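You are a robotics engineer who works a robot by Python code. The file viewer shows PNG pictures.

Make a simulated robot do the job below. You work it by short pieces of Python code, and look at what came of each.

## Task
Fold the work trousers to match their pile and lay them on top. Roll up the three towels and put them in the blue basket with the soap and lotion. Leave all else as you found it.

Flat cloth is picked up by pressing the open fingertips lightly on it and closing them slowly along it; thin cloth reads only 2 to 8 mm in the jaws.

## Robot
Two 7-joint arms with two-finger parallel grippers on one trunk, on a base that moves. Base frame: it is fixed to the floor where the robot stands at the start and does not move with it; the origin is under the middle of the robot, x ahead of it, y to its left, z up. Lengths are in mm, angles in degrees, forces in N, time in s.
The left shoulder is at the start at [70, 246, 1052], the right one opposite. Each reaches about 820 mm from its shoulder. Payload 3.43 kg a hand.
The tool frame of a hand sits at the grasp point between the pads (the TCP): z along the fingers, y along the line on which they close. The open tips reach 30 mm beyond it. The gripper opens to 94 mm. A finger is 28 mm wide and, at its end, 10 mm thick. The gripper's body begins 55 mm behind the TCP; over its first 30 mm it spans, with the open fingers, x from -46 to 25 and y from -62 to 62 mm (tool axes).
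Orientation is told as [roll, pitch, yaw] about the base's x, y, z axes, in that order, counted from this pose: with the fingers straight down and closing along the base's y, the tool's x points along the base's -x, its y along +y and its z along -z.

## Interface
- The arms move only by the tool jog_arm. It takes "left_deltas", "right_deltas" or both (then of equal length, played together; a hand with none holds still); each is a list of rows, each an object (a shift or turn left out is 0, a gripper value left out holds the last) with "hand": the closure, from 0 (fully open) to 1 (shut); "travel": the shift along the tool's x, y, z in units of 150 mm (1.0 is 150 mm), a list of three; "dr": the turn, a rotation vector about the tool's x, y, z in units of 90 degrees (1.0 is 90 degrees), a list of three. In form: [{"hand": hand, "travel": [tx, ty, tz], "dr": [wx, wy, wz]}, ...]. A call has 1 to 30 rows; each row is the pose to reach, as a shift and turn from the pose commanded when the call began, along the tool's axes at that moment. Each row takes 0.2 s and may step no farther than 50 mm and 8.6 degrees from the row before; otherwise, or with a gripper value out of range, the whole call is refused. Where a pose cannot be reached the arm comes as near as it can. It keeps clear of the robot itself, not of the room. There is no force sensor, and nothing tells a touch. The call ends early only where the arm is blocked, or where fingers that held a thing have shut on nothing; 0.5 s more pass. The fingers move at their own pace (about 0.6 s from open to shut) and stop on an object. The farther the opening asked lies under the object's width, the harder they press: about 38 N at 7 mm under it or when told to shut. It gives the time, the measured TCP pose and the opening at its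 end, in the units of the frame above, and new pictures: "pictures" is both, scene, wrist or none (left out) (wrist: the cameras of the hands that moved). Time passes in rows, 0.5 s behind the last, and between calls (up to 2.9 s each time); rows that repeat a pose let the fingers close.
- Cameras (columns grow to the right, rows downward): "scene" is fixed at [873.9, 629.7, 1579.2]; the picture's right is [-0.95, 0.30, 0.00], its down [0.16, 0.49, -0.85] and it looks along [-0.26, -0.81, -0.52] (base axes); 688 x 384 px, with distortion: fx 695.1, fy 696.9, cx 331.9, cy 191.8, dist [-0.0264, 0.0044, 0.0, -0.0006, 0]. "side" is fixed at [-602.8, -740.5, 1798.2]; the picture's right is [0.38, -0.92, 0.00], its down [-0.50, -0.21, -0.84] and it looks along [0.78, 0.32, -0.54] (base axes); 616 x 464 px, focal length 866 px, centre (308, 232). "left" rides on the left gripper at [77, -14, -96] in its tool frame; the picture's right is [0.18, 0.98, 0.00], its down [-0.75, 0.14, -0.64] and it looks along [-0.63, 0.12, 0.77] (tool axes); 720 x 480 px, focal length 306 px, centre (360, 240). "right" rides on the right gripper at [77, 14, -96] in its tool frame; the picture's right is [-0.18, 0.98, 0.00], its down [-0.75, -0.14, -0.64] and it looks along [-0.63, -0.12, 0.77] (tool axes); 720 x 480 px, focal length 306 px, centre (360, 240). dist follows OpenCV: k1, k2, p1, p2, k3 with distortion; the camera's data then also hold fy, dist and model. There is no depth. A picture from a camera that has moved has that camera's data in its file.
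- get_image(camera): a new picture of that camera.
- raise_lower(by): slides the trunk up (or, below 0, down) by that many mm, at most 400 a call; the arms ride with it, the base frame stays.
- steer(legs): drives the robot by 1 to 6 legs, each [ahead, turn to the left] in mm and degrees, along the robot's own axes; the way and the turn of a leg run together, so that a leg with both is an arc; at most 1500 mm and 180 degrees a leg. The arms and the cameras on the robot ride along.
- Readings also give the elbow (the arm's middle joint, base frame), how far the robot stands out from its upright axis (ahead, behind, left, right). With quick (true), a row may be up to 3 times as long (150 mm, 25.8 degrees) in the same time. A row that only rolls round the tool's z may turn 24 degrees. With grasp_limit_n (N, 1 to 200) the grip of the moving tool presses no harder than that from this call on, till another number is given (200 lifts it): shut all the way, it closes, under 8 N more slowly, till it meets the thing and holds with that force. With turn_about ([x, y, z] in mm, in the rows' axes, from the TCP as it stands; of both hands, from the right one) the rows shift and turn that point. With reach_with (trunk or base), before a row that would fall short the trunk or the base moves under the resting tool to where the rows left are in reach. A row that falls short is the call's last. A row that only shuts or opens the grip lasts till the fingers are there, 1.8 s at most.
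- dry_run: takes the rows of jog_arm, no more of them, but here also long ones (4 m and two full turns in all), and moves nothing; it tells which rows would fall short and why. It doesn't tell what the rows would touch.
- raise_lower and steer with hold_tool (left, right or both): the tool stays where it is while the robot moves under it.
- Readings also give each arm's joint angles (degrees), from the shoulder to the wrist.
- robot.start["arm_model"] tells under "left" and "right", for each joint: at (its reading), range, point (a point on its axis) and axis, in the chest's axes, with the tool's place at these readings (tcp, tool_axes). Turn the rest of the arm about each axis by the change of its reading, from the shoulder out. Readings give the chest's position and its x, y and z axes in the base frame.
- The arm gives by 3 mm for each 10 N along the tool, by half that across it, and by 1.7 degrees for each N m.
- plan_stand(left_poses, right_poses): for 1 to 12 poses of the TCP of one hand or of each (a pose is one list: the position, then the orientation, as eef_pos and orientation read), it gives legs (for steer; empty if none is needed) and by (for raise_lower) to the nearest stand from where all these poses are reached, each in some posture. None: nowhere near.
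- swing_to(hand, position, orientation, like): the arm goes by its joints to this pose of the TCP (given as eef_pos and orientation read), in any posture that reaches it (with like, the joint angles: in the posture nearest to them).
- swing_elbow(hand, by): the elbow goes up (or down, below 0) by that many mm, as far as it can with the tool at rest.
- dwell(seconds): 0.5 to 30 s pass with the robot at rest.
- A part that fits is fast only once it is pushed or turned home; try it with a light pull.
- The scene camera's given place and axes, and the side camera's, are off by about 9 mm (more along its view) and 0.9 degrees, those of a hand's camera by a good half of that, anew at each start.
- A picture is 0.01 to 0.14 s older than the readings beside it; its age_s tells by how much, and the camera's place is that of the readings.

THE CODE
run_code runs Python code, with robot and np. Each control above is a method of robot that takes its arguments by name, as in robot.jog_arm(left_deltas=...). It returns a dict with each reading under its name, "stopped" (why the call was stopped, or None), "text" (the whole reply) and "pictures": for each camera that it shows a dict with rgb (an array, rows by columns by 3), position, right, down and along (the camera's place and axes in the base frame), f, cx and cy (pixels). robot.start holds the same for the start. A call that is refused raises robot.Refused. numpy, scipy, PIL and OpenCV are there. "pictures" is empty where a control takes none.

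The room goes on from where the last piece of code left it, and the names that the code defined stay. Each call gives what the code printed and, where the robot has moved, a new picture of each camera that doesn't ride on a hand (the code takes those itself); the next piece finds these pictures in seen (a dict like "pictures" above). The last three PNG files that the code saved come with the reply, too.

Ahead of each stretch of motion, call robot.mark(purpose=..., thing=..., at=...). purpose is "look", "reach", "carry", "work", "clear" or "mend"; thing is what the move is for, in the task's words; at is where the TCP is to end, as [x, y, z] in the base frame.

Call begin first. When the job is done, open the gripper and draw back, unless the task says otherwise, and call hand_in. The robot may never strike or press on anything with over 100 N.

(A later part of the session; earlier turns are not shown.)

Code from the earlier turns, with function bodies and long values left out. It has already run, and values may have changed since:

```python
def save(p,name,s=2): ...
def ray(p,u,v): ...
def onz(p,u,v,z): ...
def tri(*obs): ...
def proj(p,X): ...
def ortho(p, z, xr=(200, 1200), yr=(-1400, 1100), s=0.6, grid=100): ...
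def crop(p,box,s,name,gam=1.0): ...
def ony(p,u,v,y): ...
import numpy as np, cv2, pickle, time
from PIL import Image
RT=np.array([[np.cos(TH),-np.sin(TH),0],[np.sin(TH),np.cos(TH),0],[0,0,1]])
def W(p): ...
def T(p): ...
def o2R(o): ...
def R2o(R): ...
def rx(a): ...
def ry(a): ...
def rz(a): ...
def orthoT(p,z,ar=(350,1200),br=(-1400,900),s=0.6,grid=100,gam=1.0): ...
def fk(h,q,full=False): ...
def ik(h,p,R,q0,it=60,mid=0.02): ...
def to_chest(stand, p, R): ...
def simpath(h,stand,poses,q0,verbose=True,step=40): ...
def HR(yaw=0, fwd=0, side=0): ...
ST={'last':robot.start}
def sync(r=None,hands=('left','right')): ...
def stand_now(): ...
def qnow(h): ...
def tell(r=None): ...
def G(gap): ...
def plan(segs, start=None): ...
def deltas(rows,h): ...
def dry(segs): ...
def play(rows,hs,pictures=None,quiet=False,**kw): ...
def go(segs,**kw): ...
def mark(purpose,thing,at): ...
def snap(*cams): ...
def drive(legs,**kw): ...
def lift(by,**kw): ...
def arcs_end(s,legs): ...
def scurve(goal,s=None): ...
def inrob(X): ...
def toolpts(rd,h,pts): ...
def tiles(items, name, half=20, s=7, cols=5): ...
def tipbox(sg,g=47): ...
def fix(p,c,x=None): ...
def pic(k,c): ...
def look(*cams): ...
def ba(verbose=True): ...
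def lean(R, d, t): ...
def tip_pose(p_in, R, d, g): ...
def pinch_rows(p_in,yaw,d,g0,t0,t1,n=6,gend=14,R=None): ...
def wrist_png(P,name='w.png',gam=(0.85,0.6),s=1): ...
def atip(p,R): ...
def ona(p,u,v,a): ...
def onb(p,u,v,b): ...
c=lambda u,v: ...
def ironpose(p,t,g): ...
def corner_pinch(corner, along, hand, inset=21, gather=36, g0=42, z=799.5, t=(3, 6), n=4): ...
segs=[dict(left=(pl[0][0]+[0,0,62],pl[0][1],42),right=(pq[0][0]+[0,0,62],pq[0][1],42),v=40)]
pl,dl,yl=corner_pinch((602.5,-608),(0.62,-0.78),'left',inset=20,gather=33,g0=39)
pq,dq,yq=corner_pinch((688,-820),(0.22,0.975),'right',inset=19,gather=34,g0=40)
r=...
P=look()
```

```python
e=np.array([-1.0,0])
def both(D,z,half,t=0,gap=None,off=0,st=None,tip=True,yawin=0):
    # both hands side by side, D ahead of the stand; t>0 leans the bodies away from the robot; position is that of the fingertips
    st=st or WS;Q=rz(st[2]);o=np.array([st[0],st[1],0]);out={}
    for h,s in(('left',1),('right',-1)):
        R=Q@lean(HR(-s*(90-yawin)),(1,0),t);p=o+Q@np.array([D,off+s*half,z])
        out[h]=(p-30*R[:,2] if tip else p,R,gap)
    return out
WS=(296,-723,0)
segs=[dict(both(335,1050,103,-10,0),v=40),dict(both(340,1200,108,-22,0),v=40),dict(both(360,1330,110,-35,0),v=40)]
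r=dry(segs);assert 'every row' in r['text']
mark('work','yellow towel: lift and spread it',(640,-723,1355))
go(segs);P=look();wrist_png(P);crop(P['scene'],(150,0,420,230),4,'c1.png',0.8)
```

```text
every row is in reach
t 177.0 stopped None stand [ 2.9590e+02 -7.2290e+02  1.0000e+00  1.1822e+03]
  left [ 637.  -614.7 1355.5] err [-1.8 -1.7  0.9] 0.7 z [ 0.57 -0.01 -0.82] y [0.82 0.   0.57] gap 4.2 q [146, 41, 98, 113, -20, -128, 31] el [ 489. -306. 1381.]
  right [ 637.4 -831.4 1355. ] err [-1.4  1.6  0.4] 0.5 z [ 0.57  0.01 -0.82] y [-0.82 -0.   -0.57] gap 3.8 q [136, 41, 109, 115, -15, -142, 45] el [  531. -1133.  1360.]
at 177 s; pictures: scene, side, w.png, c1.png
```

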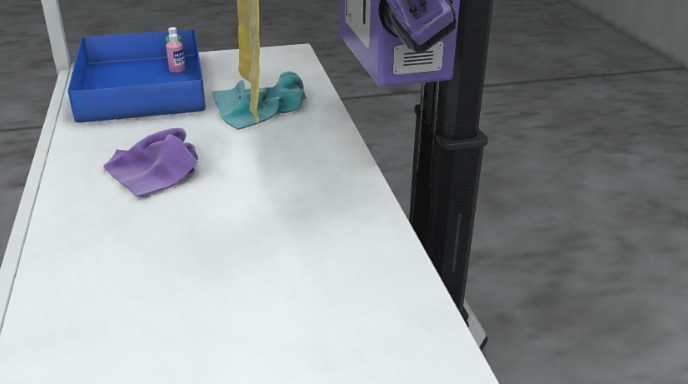

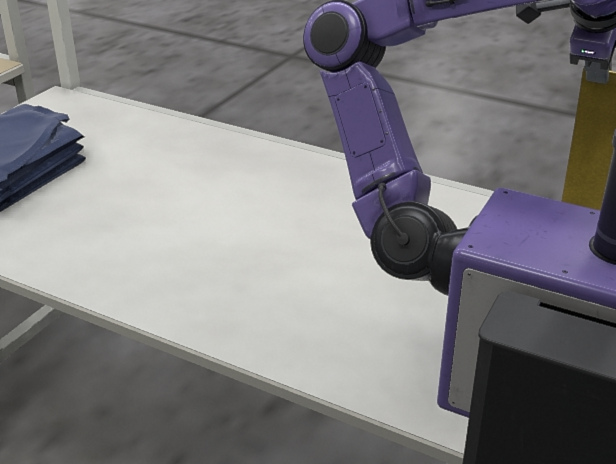

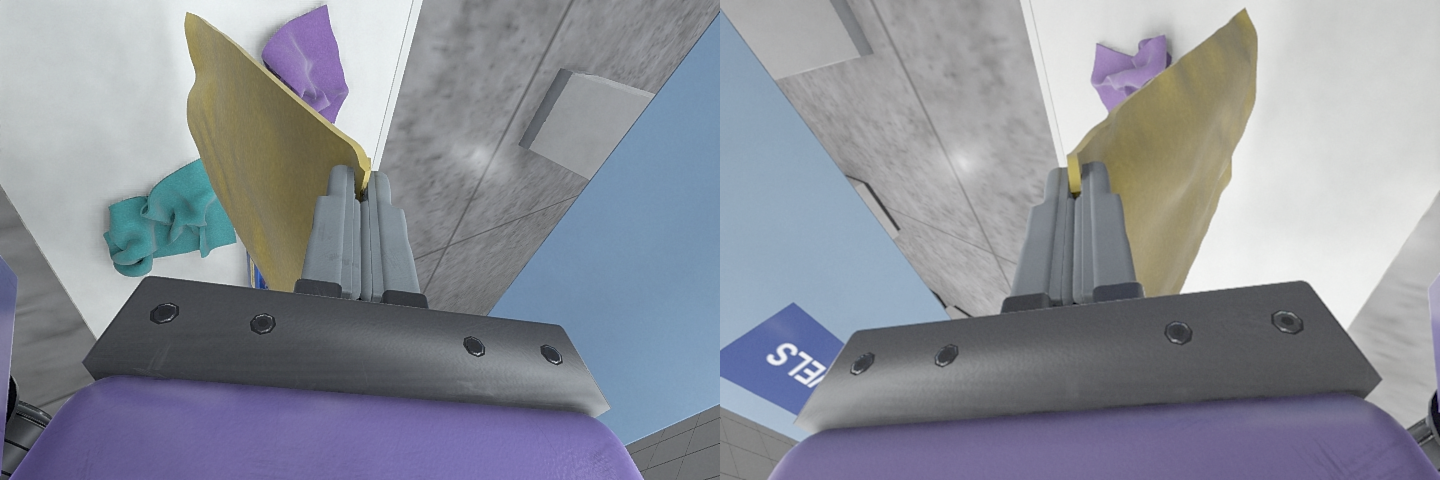

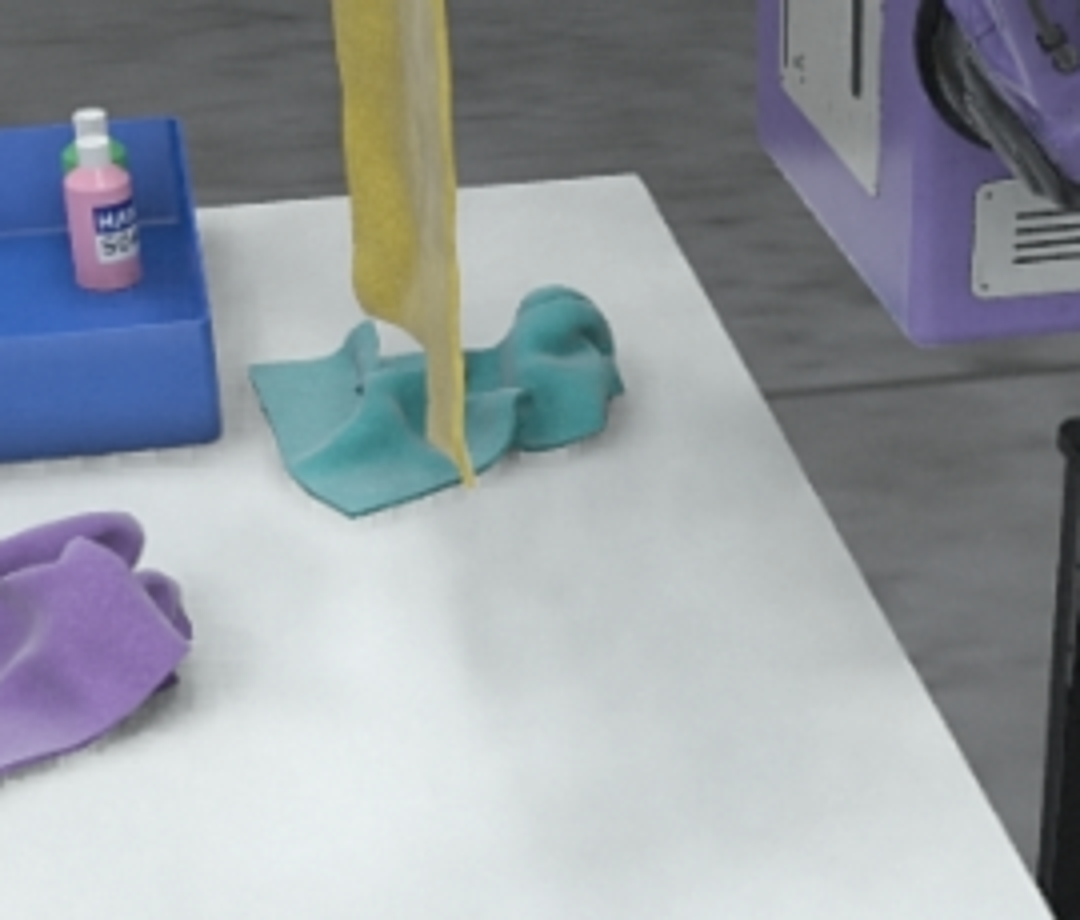

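```python
X,e_=tri((P['scene'],268,122),(P['left'],188,12));print(T(X).round(),e_)
X,e_=tri((P['scene'],239,76),(P['right'],525,8));print(T(X).round(),e_)
S1=(335,-698,33,1182)
def chk(st,seq,q=None,verbose=True):
    q=q or {h:qnow(h) for h in('left','right')};out={}
    for h in('left','right'):
        ok,out[h]=simpath(h,st,[(s[h][0],s[h][1]) for s in seq],q[h],verbose)
        print(h,ok)
    return out
q=chk(S1,[both(500,1310,106,-45,st=S1),both(700,1280,106,-55,st=S1),both(740,1250,106,-60,st=S1),both(600,1110,106,-40,st=S1),both(450,950,106,-20,st=S1),both(400,890,106,-10,st=S1)])
```

```text
[ 661. -604.  943.] [10.9, 10.9]
[ 684. -847.  950.] [1.6, 1.6]
left [ 679. -348. 1331.] worst 0.0 end 0.0 0.0 [ 131.   39.   95.  107.  -54. -115.   16.] elbow [ 326. -221. 1344.]
left [ 844. -241. 1297.] worst 0.0 end 0.0 0.0 [116.  27.  90.  78. -88. -87. -10.] elbow [ 408. -233. 1302.]
left [ 876. -220. 1265.] worst 0.0 end 0.0 0.0 [113.  25.  86.  76. -99. -76. -10.] elbow [ 419. -234. 1287.]
left [ 764. -293. 1133.] worst 0.0 end 0.0 0.0 [115.  38.  78. 106. -83. -87.   8.] elbow [ 366. -201. 1280.]
left [ 646. -370.  978.] worst 0.0 end 0.0 0.0 [109.  42.  67. 126. -80. -85.  22.] elbow [ 354. -186. 1247.]
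left [ 608. -394.  920.] worst 0.0 end 0.0 0.0 [103.  41.  63. 127. -80. -82.  22.] elbow [ 363. -184. 1223.]
left True
right [ 794. -526. 1331.] worst 0.0 end 0.0 0.0 [ 123.   38.  104.  107.  -54. -123.   21.] elbow [ 782. -886. 1323.]
right [ 959. -419. 1297.] worst 0.0 end 0.0 0.0 [112.  27.  96.  78. -91. -90. -10.] elbow [ 794. -816. 1288.]
right [ 992. -398. 1265.] worst 0.0 end 0.0 0.0 [ 110.   25.   91.   75. -101.  -78.  -11.] elbow [ 797. -807. 1275.]
right [ 880. -471. 1133.] worst 0.0 end 0.0 0.0 [112.  38.  82. 106. -84. -90.   8.] elbow [ 806. -871. 1268.]
right [ 762. -547.  978.] worst 0.0 end 0.0 0.0 [106.  43.  70. 126. -81. -87.  22.] elbow [ 812. -891. 1237.]
right [ 724. -572.  920.] worst 0.0 end 0.0 0.0 [101.  42.  66. 127. -80. -84.  22.] elbow [ 816. -884. 1215.]
right True
at 177 s; pictures: none, as the robot has not moved
```

```python
mark('work','yellow towel: lay it flat',(625,-533,850))
go([dict(both(420,1315,107,-40,0),v=40)],quiet=True)
drive([[0,29]])
s=stand_now();WS=(s[0],s[1],s[2])
segs=[dict(both(700,1245,107,-55,0),v=45),dict(both(775,1205,107,-58,0),v=35),dict(both(770,1180,107,-57,0),v=20),dict(both(735,1150,107,-53,0),v=25),
 dict(both(600,1025,107,-40,0),v=38),dict(both(470,905,107,-24,0),v=36),dict(both(385,830,107,-10,0),v=28)]
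r=dry(segs);assert 'every row' in r['text']
go(segs);P=look();wrist_png(P)
lib5=r'''
def toW(p):
    return rz(WS[2]).T@(np.array(p,float)-[WS[0],WS[1],0])
def fromW(p):
    return np.array(p,float)@rz(WS[2]).T+[WS[0],WS[1],0]
def orthoW(p,z,dr=(300,850),lr=(-200,200),s=1.6,grid=50,gam=1.0):
    Wd=int((lr[1]-lr[0])*s);H=int((dr[1]-dr[0])*s)
    B,A=np.meshgrid(lr[1]-(np.arange(Wd)+.5)/s,dr[1]-(np.arange(H)+.5)/s)
    u,v=proj(p,W(fromW(np.stack([A,B,np.full_like(A,z)],-1))))
    im=cv2.remap(p['rgb'],(u-.5).astype(np.float32),(v-.5).astype(np.float32),cv2.INTER_CUBIC)
    im=np.ascontiguousarray((255*(im/255.)**gam).astype(np.uint8));ov=im.copy()
    for x in range(int(np.ceil(dr[0]/grid))*grid,int(dr[1])+1,grid):
        r=int((dr[1]-x)*s);cv2.line(ov,(0,r),(Wd,r),(255,60,60),1)
        for q in (im,ov): cv2.putText(q,str(x),(2,r-2),0,0.4,(255,0,0),1)
    for y in range(int(np.ceil(lr[0]/grid))*grid,int(lr[1])+1,grid):
        c=int((lr[1]-y)*s);cv2.line(ov,(c,0),(c,H),(255,60,60),1)
        for q in (im,ov): cv2.putText(q,str(y),(c+2,12),0,0.4,(255,0,0),1)
    return cv2.addWeighted(im,.7,ov,.3,0)
def profile(p,lat,dr=(330,560),zr=(785,900),s=4,grid=20,gam=1.0):
    # the upright plane at lateral offset lat, seen as a side view: ahead is to the right
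    Wd=int((dr[1]-dr[0])*s);H=int((zr[1]-zr[0])*s)
    A,Z=np.meshgrid(dr[0]+(np.arange(Wd)+.5)/s,zr[1]-(np.arange(H)+.5)/s)
    u,v=proj(p,W(fromW(np.stack([A,np.full_like(A,lat),Z],-1))))
    im=cv2.remap(p['rgb'],(u-.5).astype(np.float32),(v-.5).astype(np.float32),cv2.INTER_CUBIC)
    im=np.ascontiguousarray((255*(im/255.)**gam).astype(np.uint8));ov=im.copy()
    for z in range(int(np.ceil(zr[0]/grid))*grid,int(zr[1])+1,grid):
        r=int((zr[1]-z)*s);cv2.line(ov,(0,r),(Wd,r),(255,60,60),1)
        for q in (im,ov): cv2.putText(q,str(z),(2,r-2),0,0.4,(255,0,0),1)
    for x in range(int(np.ceil(dr[0]/grid))*grid,int(dr[1])+1,grid):
        c=int((x-dr[0])*s);cv2.line(ov,(c,0),(c,H),(255,60,60),1)
        for q in (im,ov): cv2.putText(q,str(x),(c+2,12),0,0.4,(255,0,0),1)
    return cv2.addWeighted(im,.75,ov,.25,0)
'''
exec(lib5);open('/workdir/lib.py','a').write(lib5)
Image.fromarray(np.hstack([orthoW(P['scene'],804),orthoW(P['side'],804)])).save('o1.png')
```

```text
t 180.7 stopped None stand [ 296.2 -723.5   30.2 1183. ]
  left [ 593.  -435.7 1339.7] err [0. 0. 0.] 0.0 z [ 0.57  0.31 -0.76] y [0.67 0.37 0.64] gap 4.2 q [136, 40, 100, 113, -37, -123, 26] el [ 290. -251. 1360.]
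  right [ 697.7 -622.2 1339.2] err [0. 0. 0.] 0.0 z [ 0.56  0.32 -0.77] y [-0.67 -0.37 -0.64] gap 3.8 q [127, 40, 110, 115, -33, -137, 38] el [ 723. -952. 1335.]
every row is in reach
t 187.1 stopped None stand [ 295.8 -723.    30.2 1183.3]
  left [ 571.5 -439.5  861. ] err [0.8 0.5 1.5] 0.4 z [ 0.16  0.09 -0.98] y [0.85 0.49 0.18] gap 4.2 q [77, 44, 77, 126, -94, -93, 25] el [ 332. -207. 1126.]
  right [ 678.5 -623.9  860.7] err [0.2 1.1 1.2] 0.4 z [ 0.15  0.09 -0.98] y [-0.85 -0.5  -0.18] gap 3.8 q [56, 45, 97, 126, -95, -107, 23] el [ 737. -965. 1062.]
at 187 s; pictures: scene, side, w.png, o1.png
```

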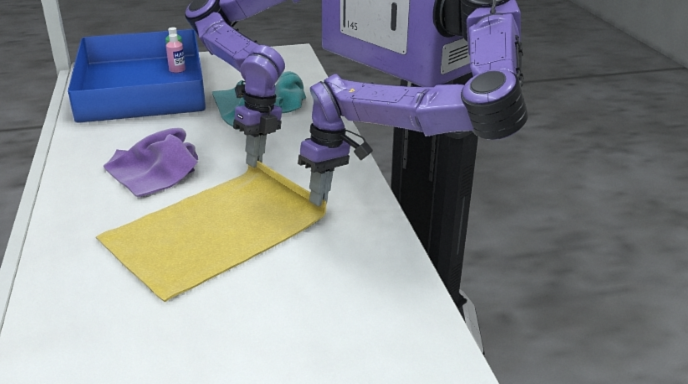

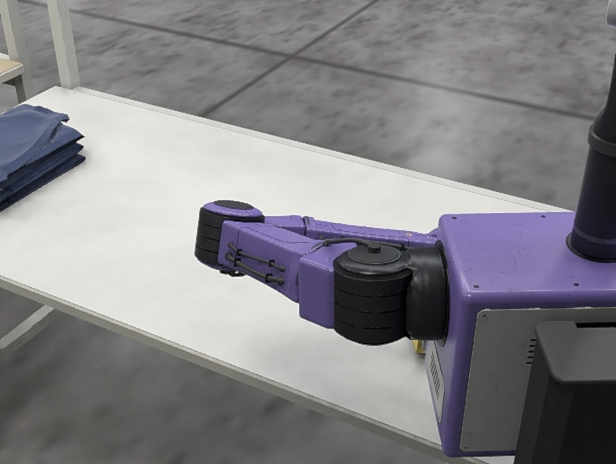

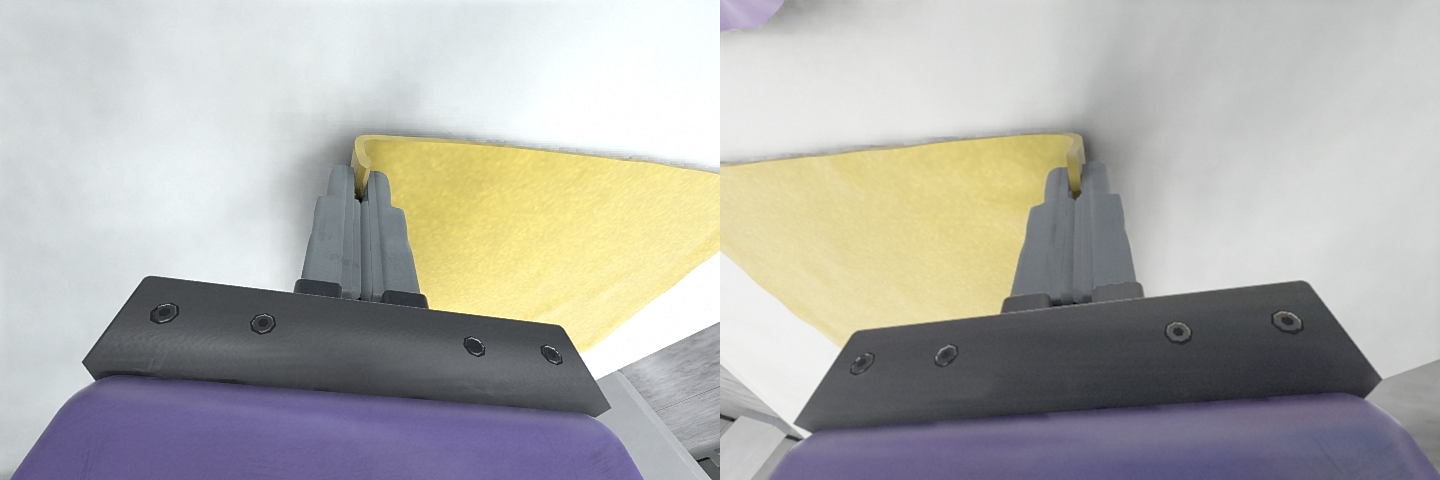

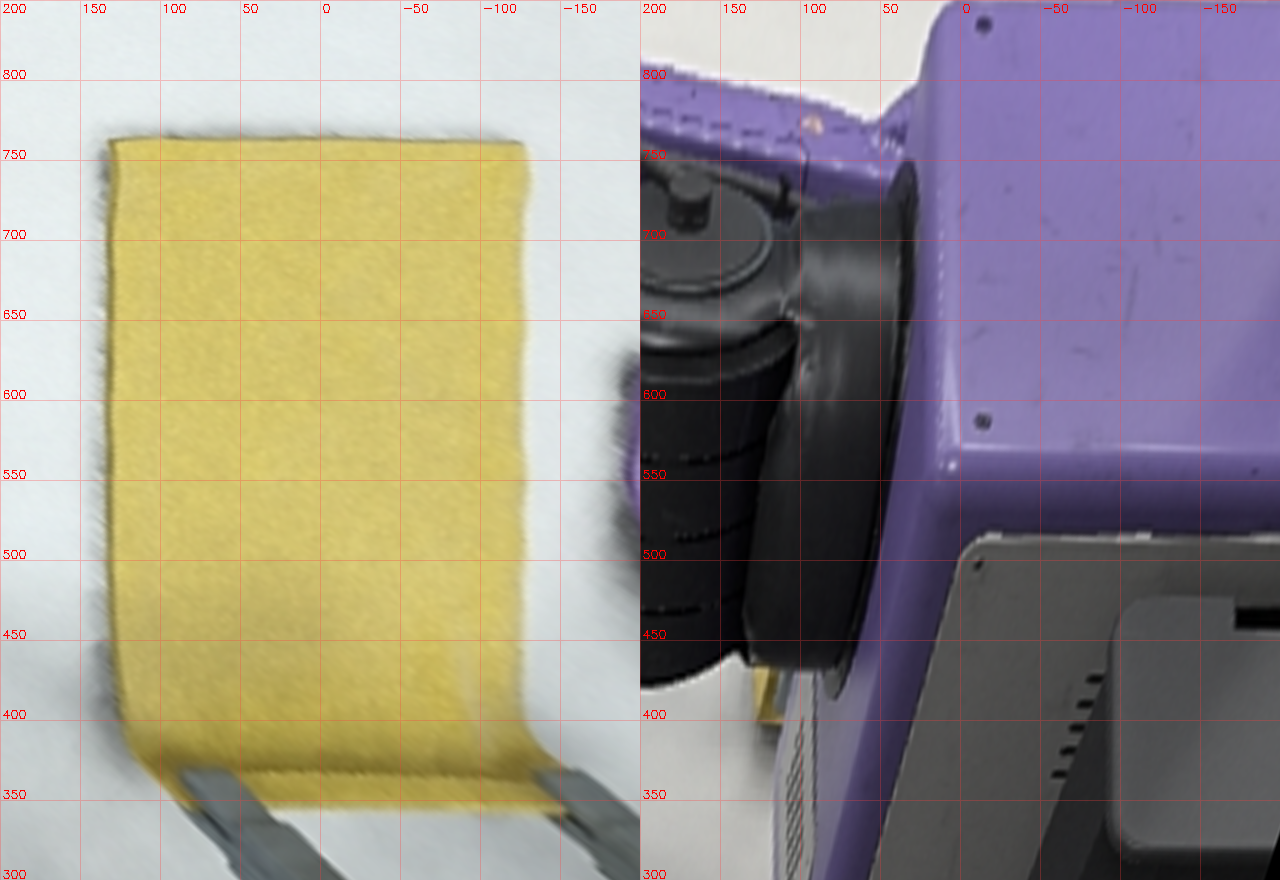

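```python
def lean_range(D,z,half,cz,h='right'):
    st=(WS[0],WS[1],WS[2],cz);out=[]
    s=both(D,z,half,0)[h];ok,q0=simpath(h,st,[(s[0],s[1])],qnow(h),False)
    for sg in(-1,1):
        q=q0;best=0
        for t in range(5,91,5):
            s=both(D,z,half,sg*t)[h];pc,R=to_chest(st,s[0],s[1]);q,ep,er,pt=ik(h,pc,R,q,it=80,mid=0.05)
            if ep+3*er>2: break
            best=t
        out.append(sg*best)
    return out
for cz in(1100,1182,1255):
    print(cz,[(D,lean_range(D,825,80,cz)) for D in(340,400,460,520,580,640)])
Image.fromarray(np.vstack([profile(P['left'],131),profile(P['right'],-127,gam=.7)])).save('o1.png')
```

```text
1100 [(340, [-25, 85]), (400, [-90, 70]), (460, [-90, 55]), (520, [-90, 40]), (580, [-90, 20]), (640, [-90, 5])]
1182 [(340, [-90, 80]), (400, [-90, 65]), (460, [-90, 50]), (520, [-90, 35]), (580, [-90, 20]), (640, [-90, 5])]
1255 [(340, [-90, 70]), (400, [-90, 55]), (460, [-90, 40]), (520, [-90, 25]), (580, [-90, 10]), (640, [-90, 0])]
at 187 s; pictures: o1.png
```

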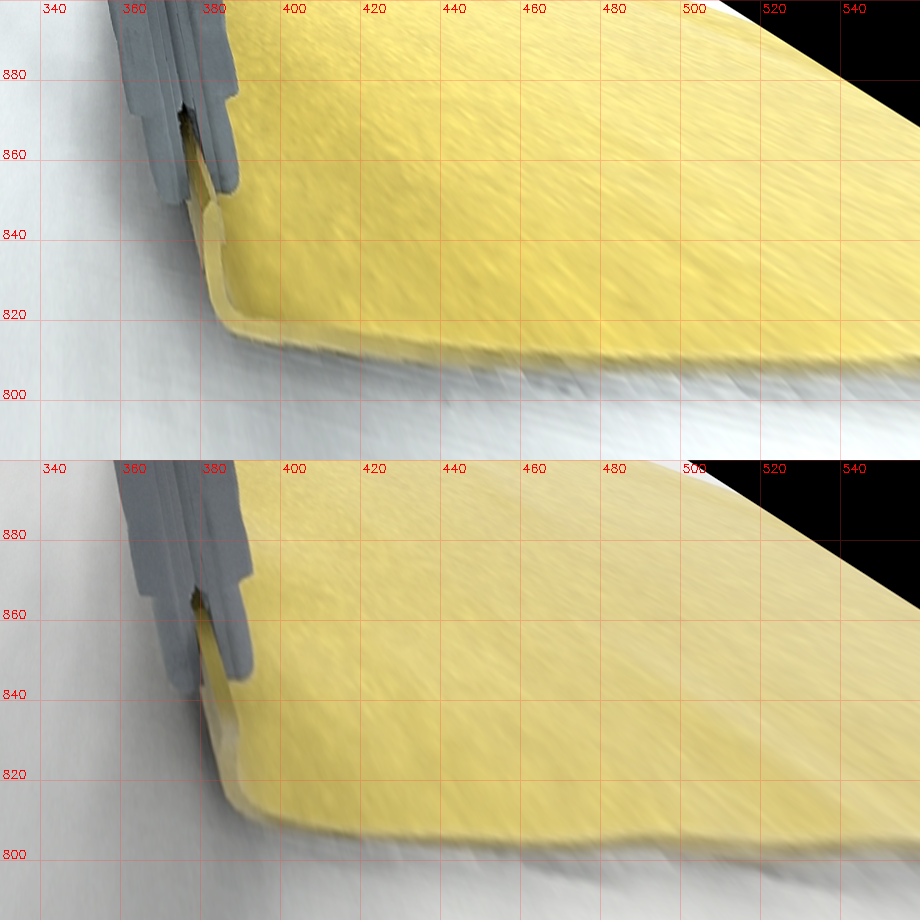

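```python
mark('work','yellow towel: roll it up',fromW((400,0,836)))
segs=[dict(both(328,828,107,-3,0),v=30),dict(both(340,842,107,15,0),v=30),dict(both(365,843,107,42,0),v=30),dict(both(385,823,107,64,0),v=30)]
r=dry(segs);assert 'every row' in r['text']
go(segs);P=look();wrist_png(P)
def rollview(P,D0,name='o1.png',lats=(129,-127)):
    a=np.vstack([profile(P['left'],lats[0],dr=(D0-80,D0+120),zr=(790,890)),profile(P['right'],lats[1],dr=(D0-80,D0+120),zr=(790,890),gam=.7)])
    c=fromW((D0,0,820));u,v=proj(P['scene'],W(c));u,v=int(u),int(v)
    b=np.array(Image.fromarray(P['scene']['rgb']).crop((u-90,v-85,u+70,v+75)).resize((800,800),Image.BICUBIC))
    Image.fromarray(np.hstack([a,b])).save(name)
rollview(P,380)
```

```text
every row is in reach
t 190.2 stopped None stand [ 295.3 -723.2   30.2 1183.8]
  left [ 598.7 -423.5  837.3] err [0.1 0.3 1.1] 0.4 z [-0.77 -0.45 -0.44] y [ 0.38  0.22 -0.9 ] gap 4.0 q [73, 10, 67, 49, 11, -145, 4] el [ 456. -315. 1089.]
  right [ 705.7 -607.9  837.1] err [-0.4  0.9  0.9] 0.4 z [-0.77 -0.45 -0.44] y [-0.38 -0.22  0.9 ] gap 3.8 q [69, 12, 77, 49, 8, -151, 13] el [ 727. -794. 1074.]
at 191 s; pictures: scene, side, w.png, o1.png
```

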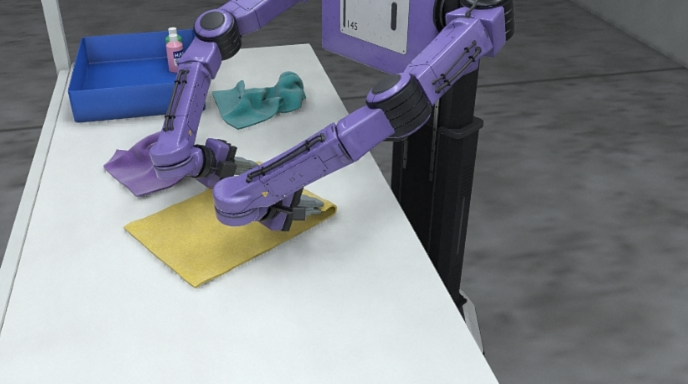

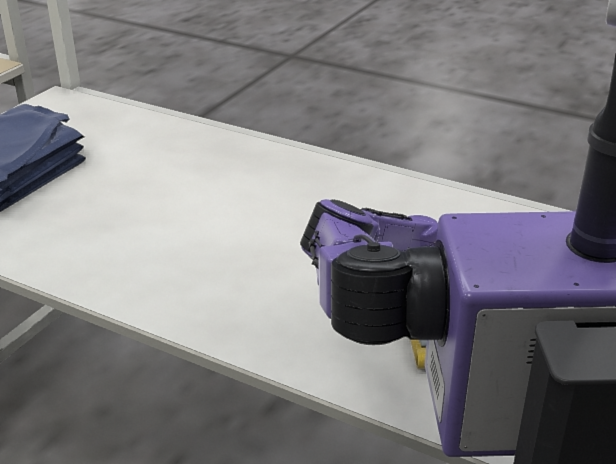

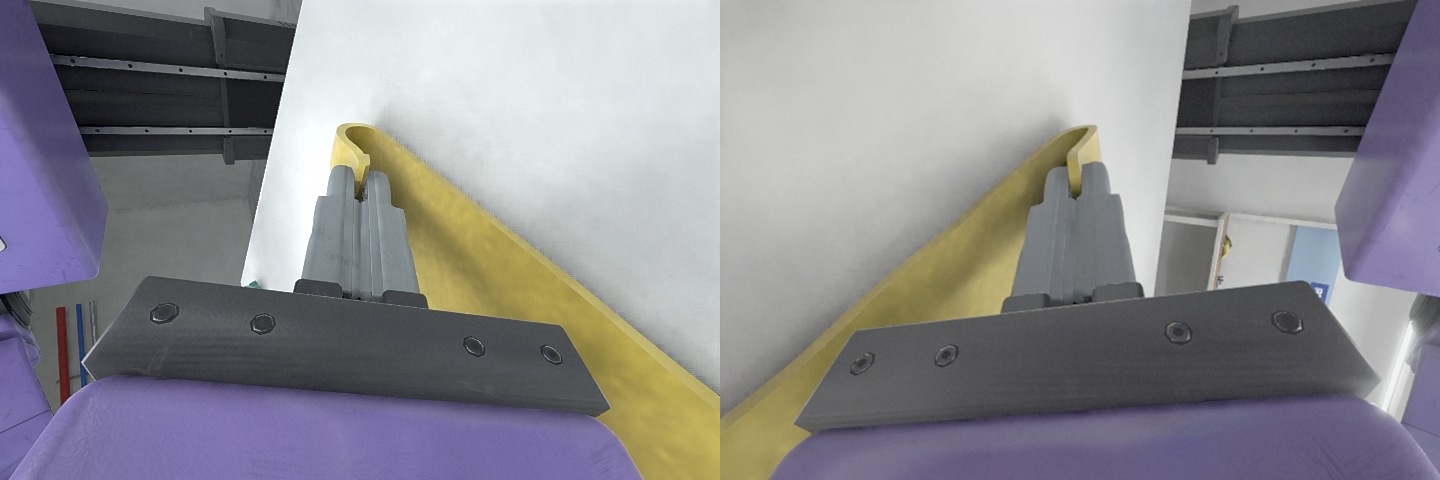

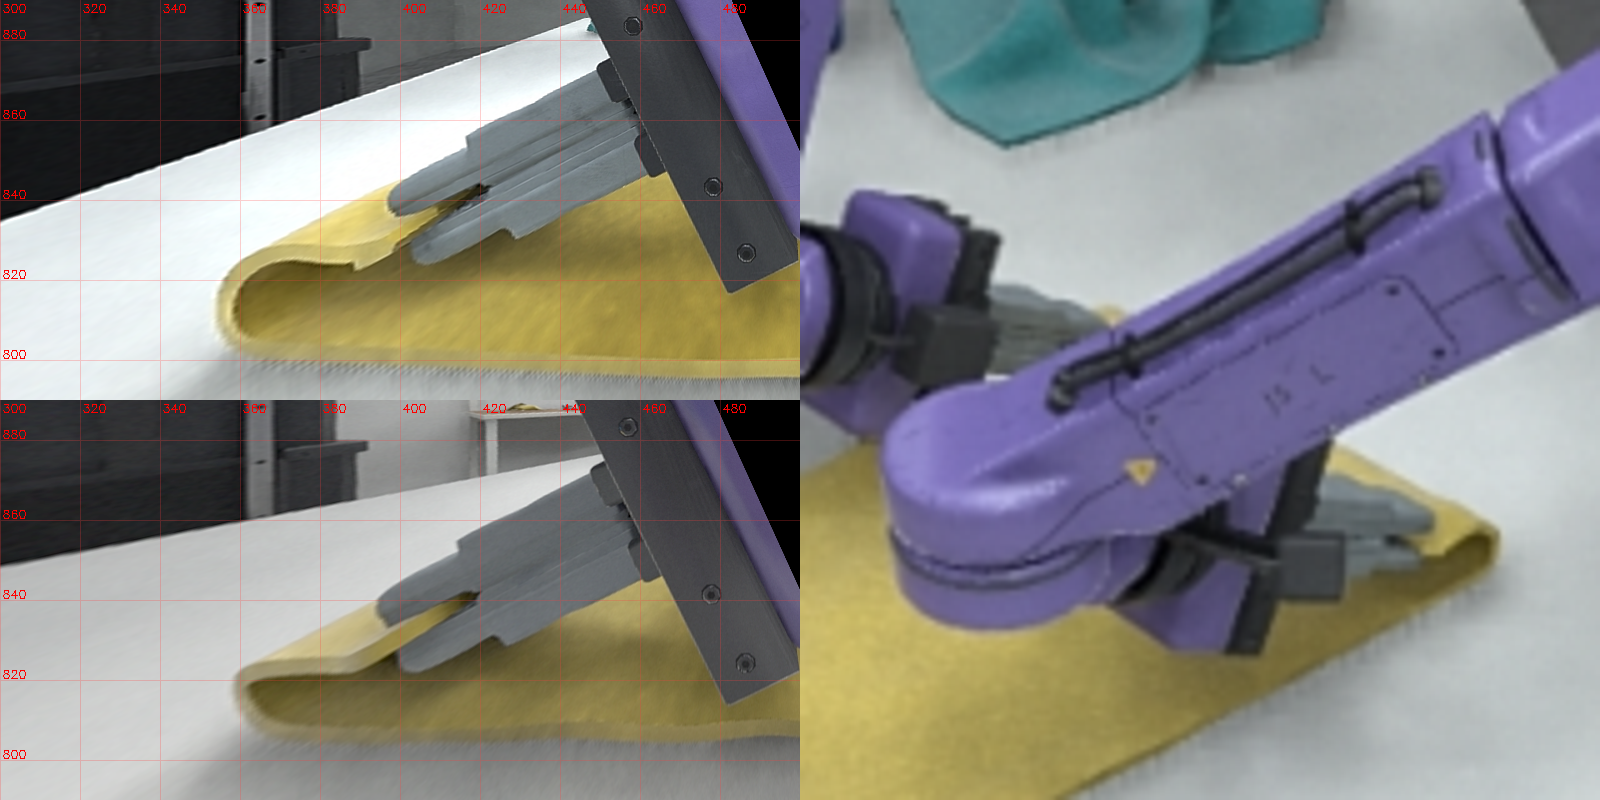

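```python
segs=[dict(both(402,821,107,58,0),v=12),dict(both(400,830,107,55,22),n=2),dict(both(422,836,105,48,30),v=12),dict(both(425,850,95,25,50),v=25)]
r=dry(segs);assert 'every row' in r['text']
go(segs);P=look();rollview(P,400)
```

```text
every row is in reach
t 193.8 stopped None stand [ 296.  -723.    30.2 1183.3]
  left [ 626.5 -420.5  877. ] err [-0.3  0.8 -0.2] 0.1 z [-0.36 -0.21 -0.91] y [ 0.78  0.45 -0.42] gap 50.2 q [82, 29, 78, 88, -41, -106, 1] el [ 404. -243. 1142.]
  right [ 721.8 -584.8  877.7] err [-0.6  0.7  0.5] 0.3 z [-0.36 -0.21 -0.91] y [-0.79 -0.45  0.42] gap 49.8 q [77, 30, 86, 88, -43, -112, 5] el [ 762. -871. 1119.]
at 194 s; pictures: scene, side, o1.png
```

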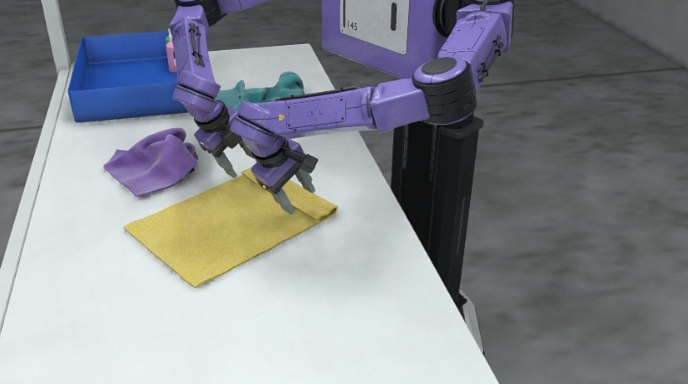

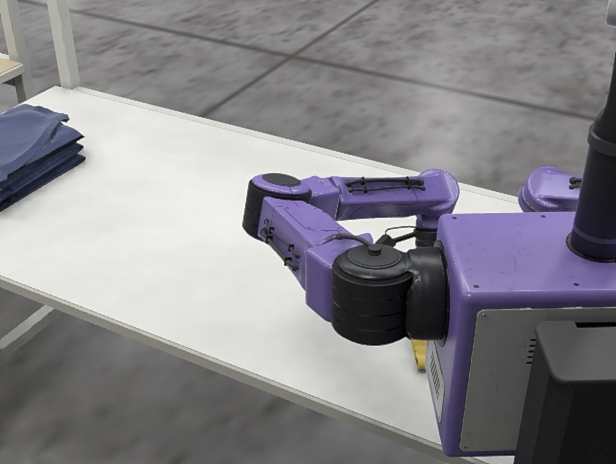

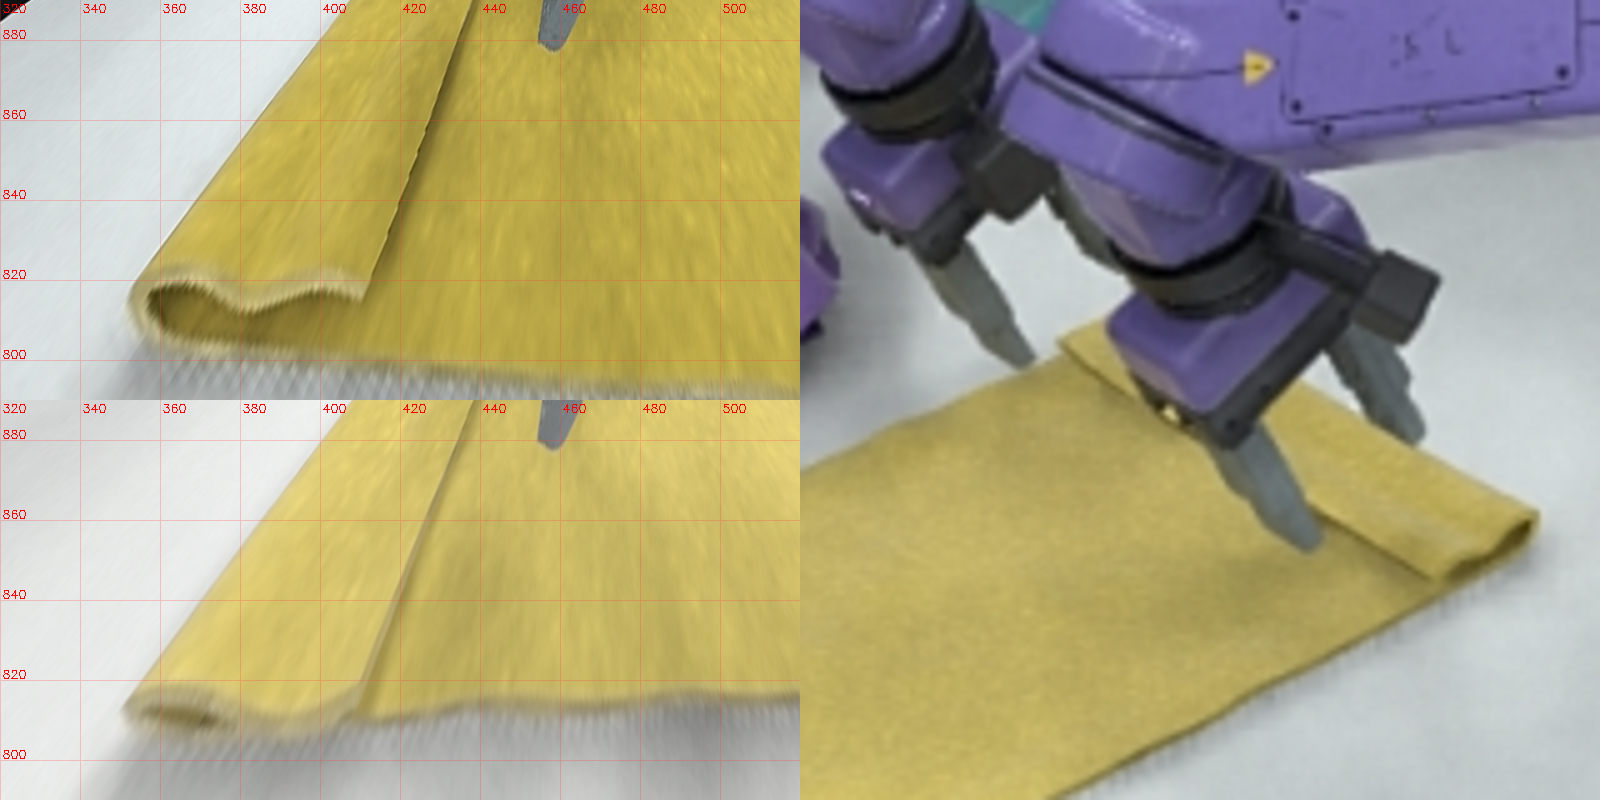

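```python
def pose2(Df,zf,t,gap,half=78,which='far',off=0,skew=0):
    # both hands, placed by the inner tip edge of the far (or near) finger; skew shifts the left hand ahead and the right one back
    Q=rz(WS[2]);o=np.array([WS[0],WS[1],0]);out={}
    for h,s in(('left',1),('right',-1)):
        Rl=lean(HR(-s*90),(1,0),t);g=max(gap,0)
        p=tip_pose((Df+s*skew,off+s*half,zf),Rl,(-1,0) if which=='far' else (1,0),g)
        out[h]=(o+Q@p,Q@Rl,gap)
    return out
def tipsW(r=None):
    r=r or ST['last']
    for h in('left','right'):
        p=T(r[h+'_eef_pos']);R=RT.T@o2R(r[h+'_orientation']);g=r[h+'_finger_gap']
        print(h,[toW(p+R@np.array([0,s*g/2,30.])).round(1).tolist() for s in(-1,1)],'gap',g)
segs=[dict(pose2(387,830,-8,44),v=30),dict(pose2(387,804.5,-8,44),v=10)]
r=dry(segs);assert 'every row' in r['text']
go(segs,quiet=True);tipsW()
segs=[dict(pose2(387,805,-9,36)),dict(pose2(387,805,-11,28)),dict(pose2(387,805.5,-14,21)),dict(pose2(387,806,-17,14)),dict({h:(None,None,0) for h in('left','right')},n=2)]
go(segs,quiet=True,grasp_limit_n=15);tipsW()
P=look();rollview(P,400)
```

```text
every row is in reach
left [[343.5, 78.8, 801.8], [387.3, 78.9, 808.1]] gap 44.2
right [[386.5, -77.2, 807.8], [343.4, -77.2, 801.6]] gap 43.5
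left [[373.9, 78.2, 803.4], [386.2, 78.1, 807.2]] gap 12.8
right [[386.1, -77.1, 806.9], [373.7, -77.1, 803.1]] gap 13.0
at 199 s; pictures: scene, side, o1.png
```

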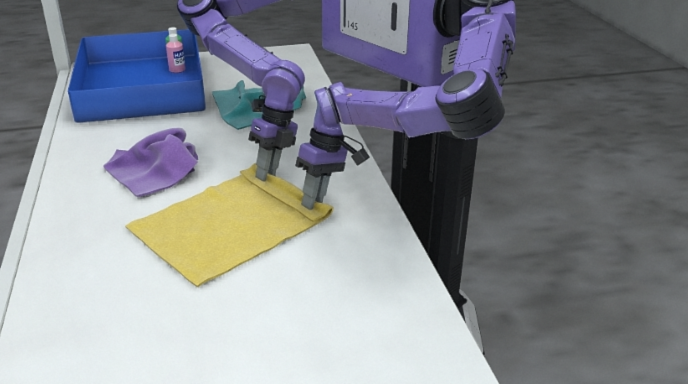

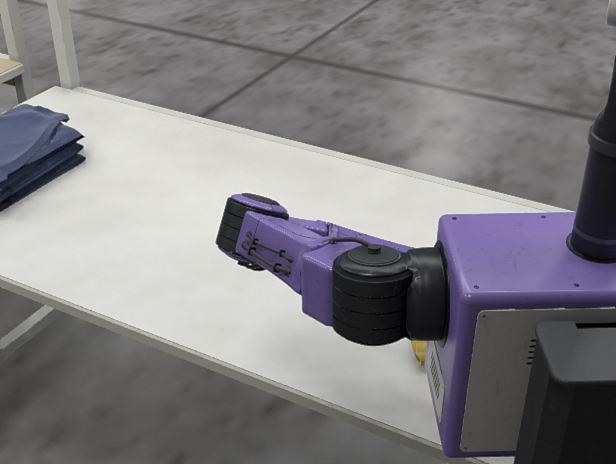

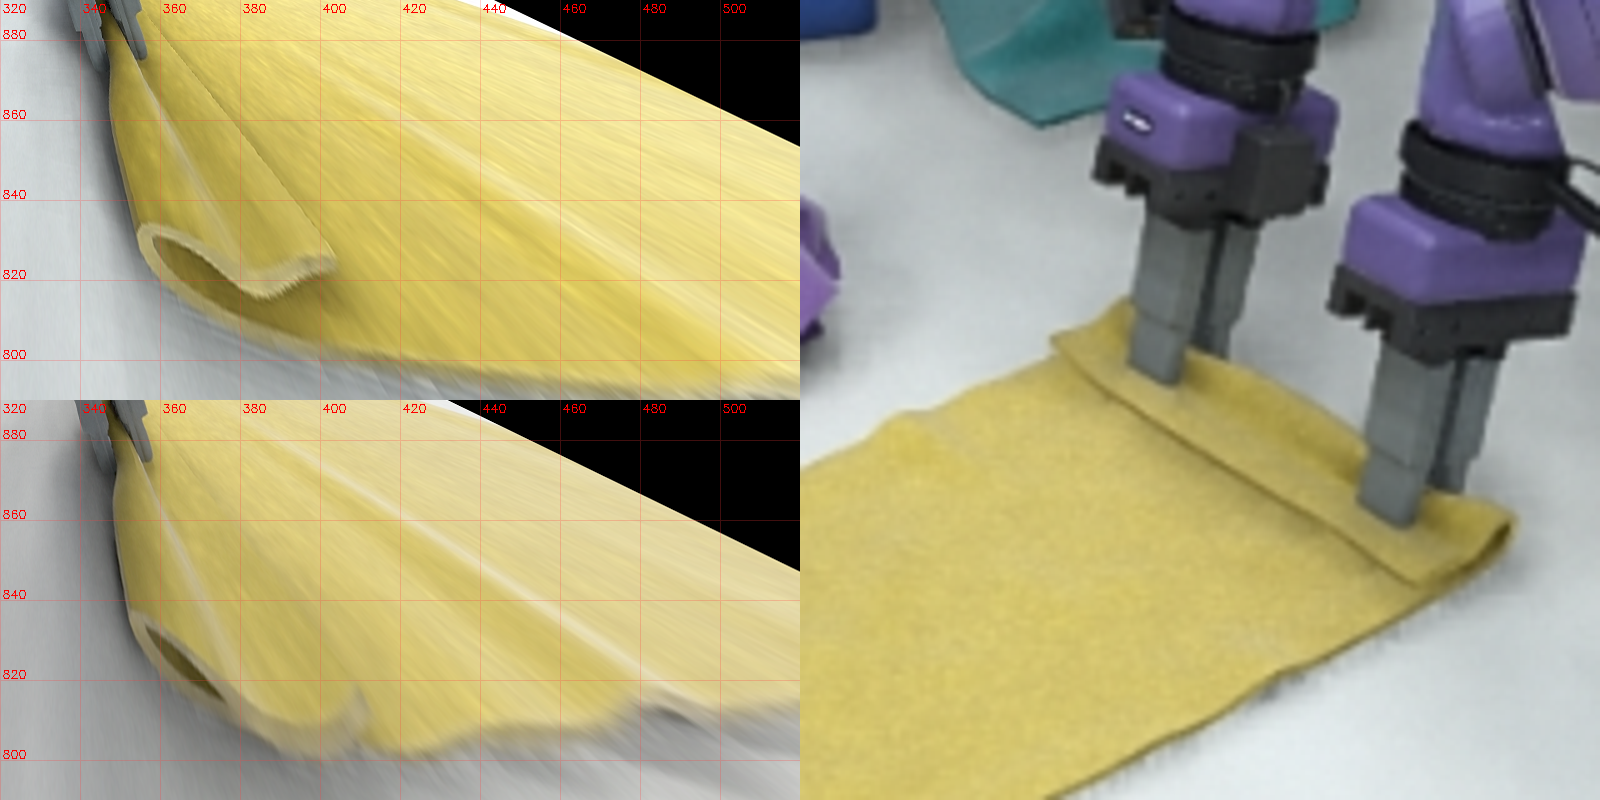

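```python
segs=[dict(both(382,816,78,5,0),v=10),dict(both(388,826,78,35,0)),dict(both(398,825,78,60,0))]
r=dry(segs);assert 'every row' in r['text']
go(segs,quiet=True);tipsW()
P=look();rollview(P,410,lats=(127,-124))
```

```text
every row is in reach
left [[394.9, 78.8, 830.1], [400.9, 78.8, 819.7]] gap 12.0
right [[400.3, -77.5, 821.7], [396.8, -77.5, 827.7]] gap 7.0
at 202 s; pictures: scene, side, o1.png
```

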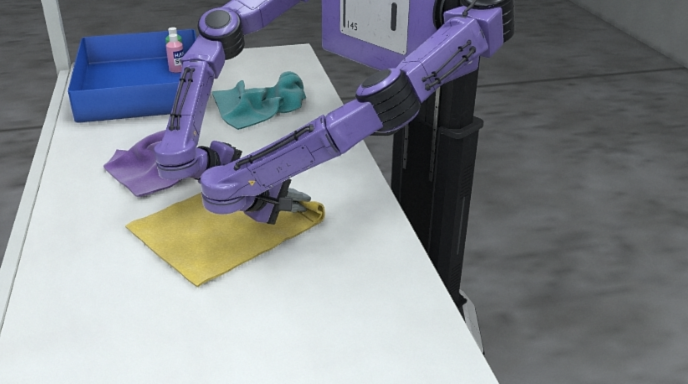

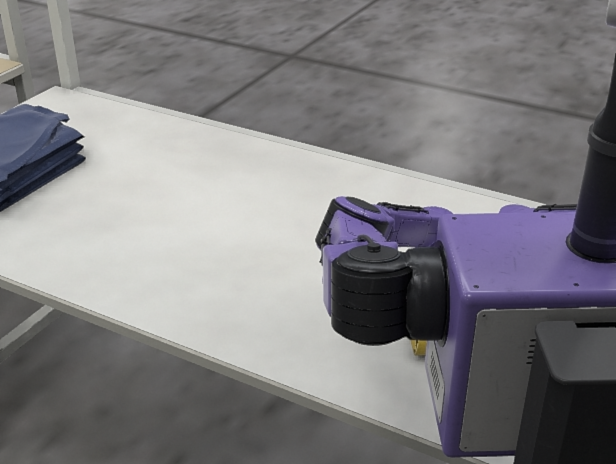

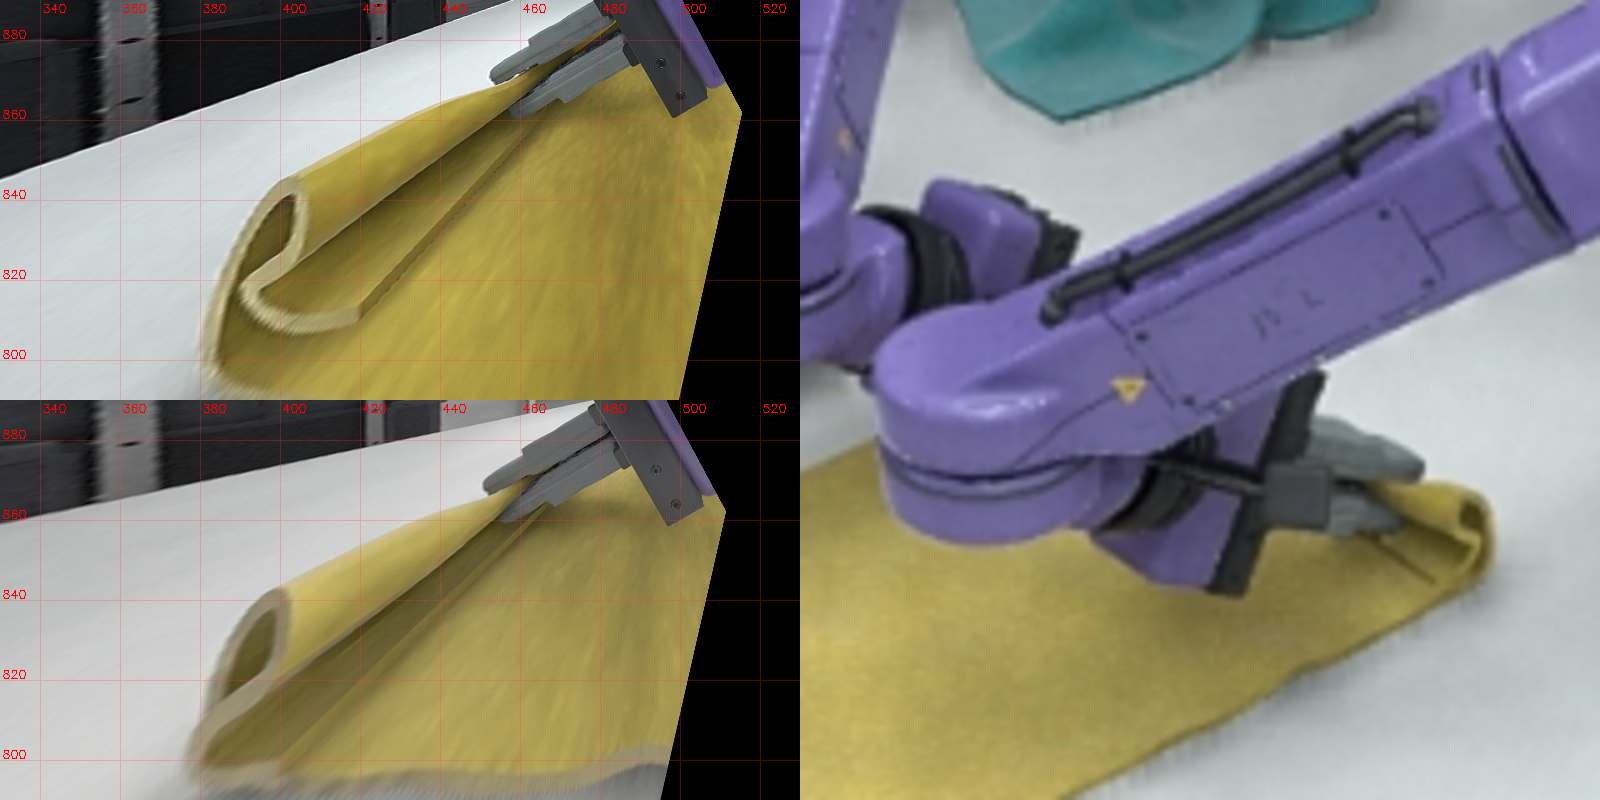

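```python
segs=[dict(both(408,822,79,58,0),v=10),dict(both(417,819,79,56,0),v=10)]
r=dry(segs);assert 'every row' in r['text']
go(segs,quiet=True,grasp_limit_n=200);tipsW()
P=look();rollview(P,410,'o0.png',lats=(127,-124))
segs=[dict(both(414,826,79,53,24),n=2),dict(both(434,836,80,44,32),v=12),dict(both(420,858,80,15,56),v=25)]
r=dry(segs);assert 'every row' in r['text']
go(segs,quiet=True);P=look();rollview(P,410,lats=(127,-124))
```

```text
every row is in reach
left [[415.7, 79.7, 821.7], [418.5, 79.7, 817.6]] gap 5.0
right [[418.5, -78.2, 816.9], [414.6, -78.2, 822.7]] gap 7.0
every row is in reach
at 205 s; pictures: scene, side, o0.png, o1.png
```

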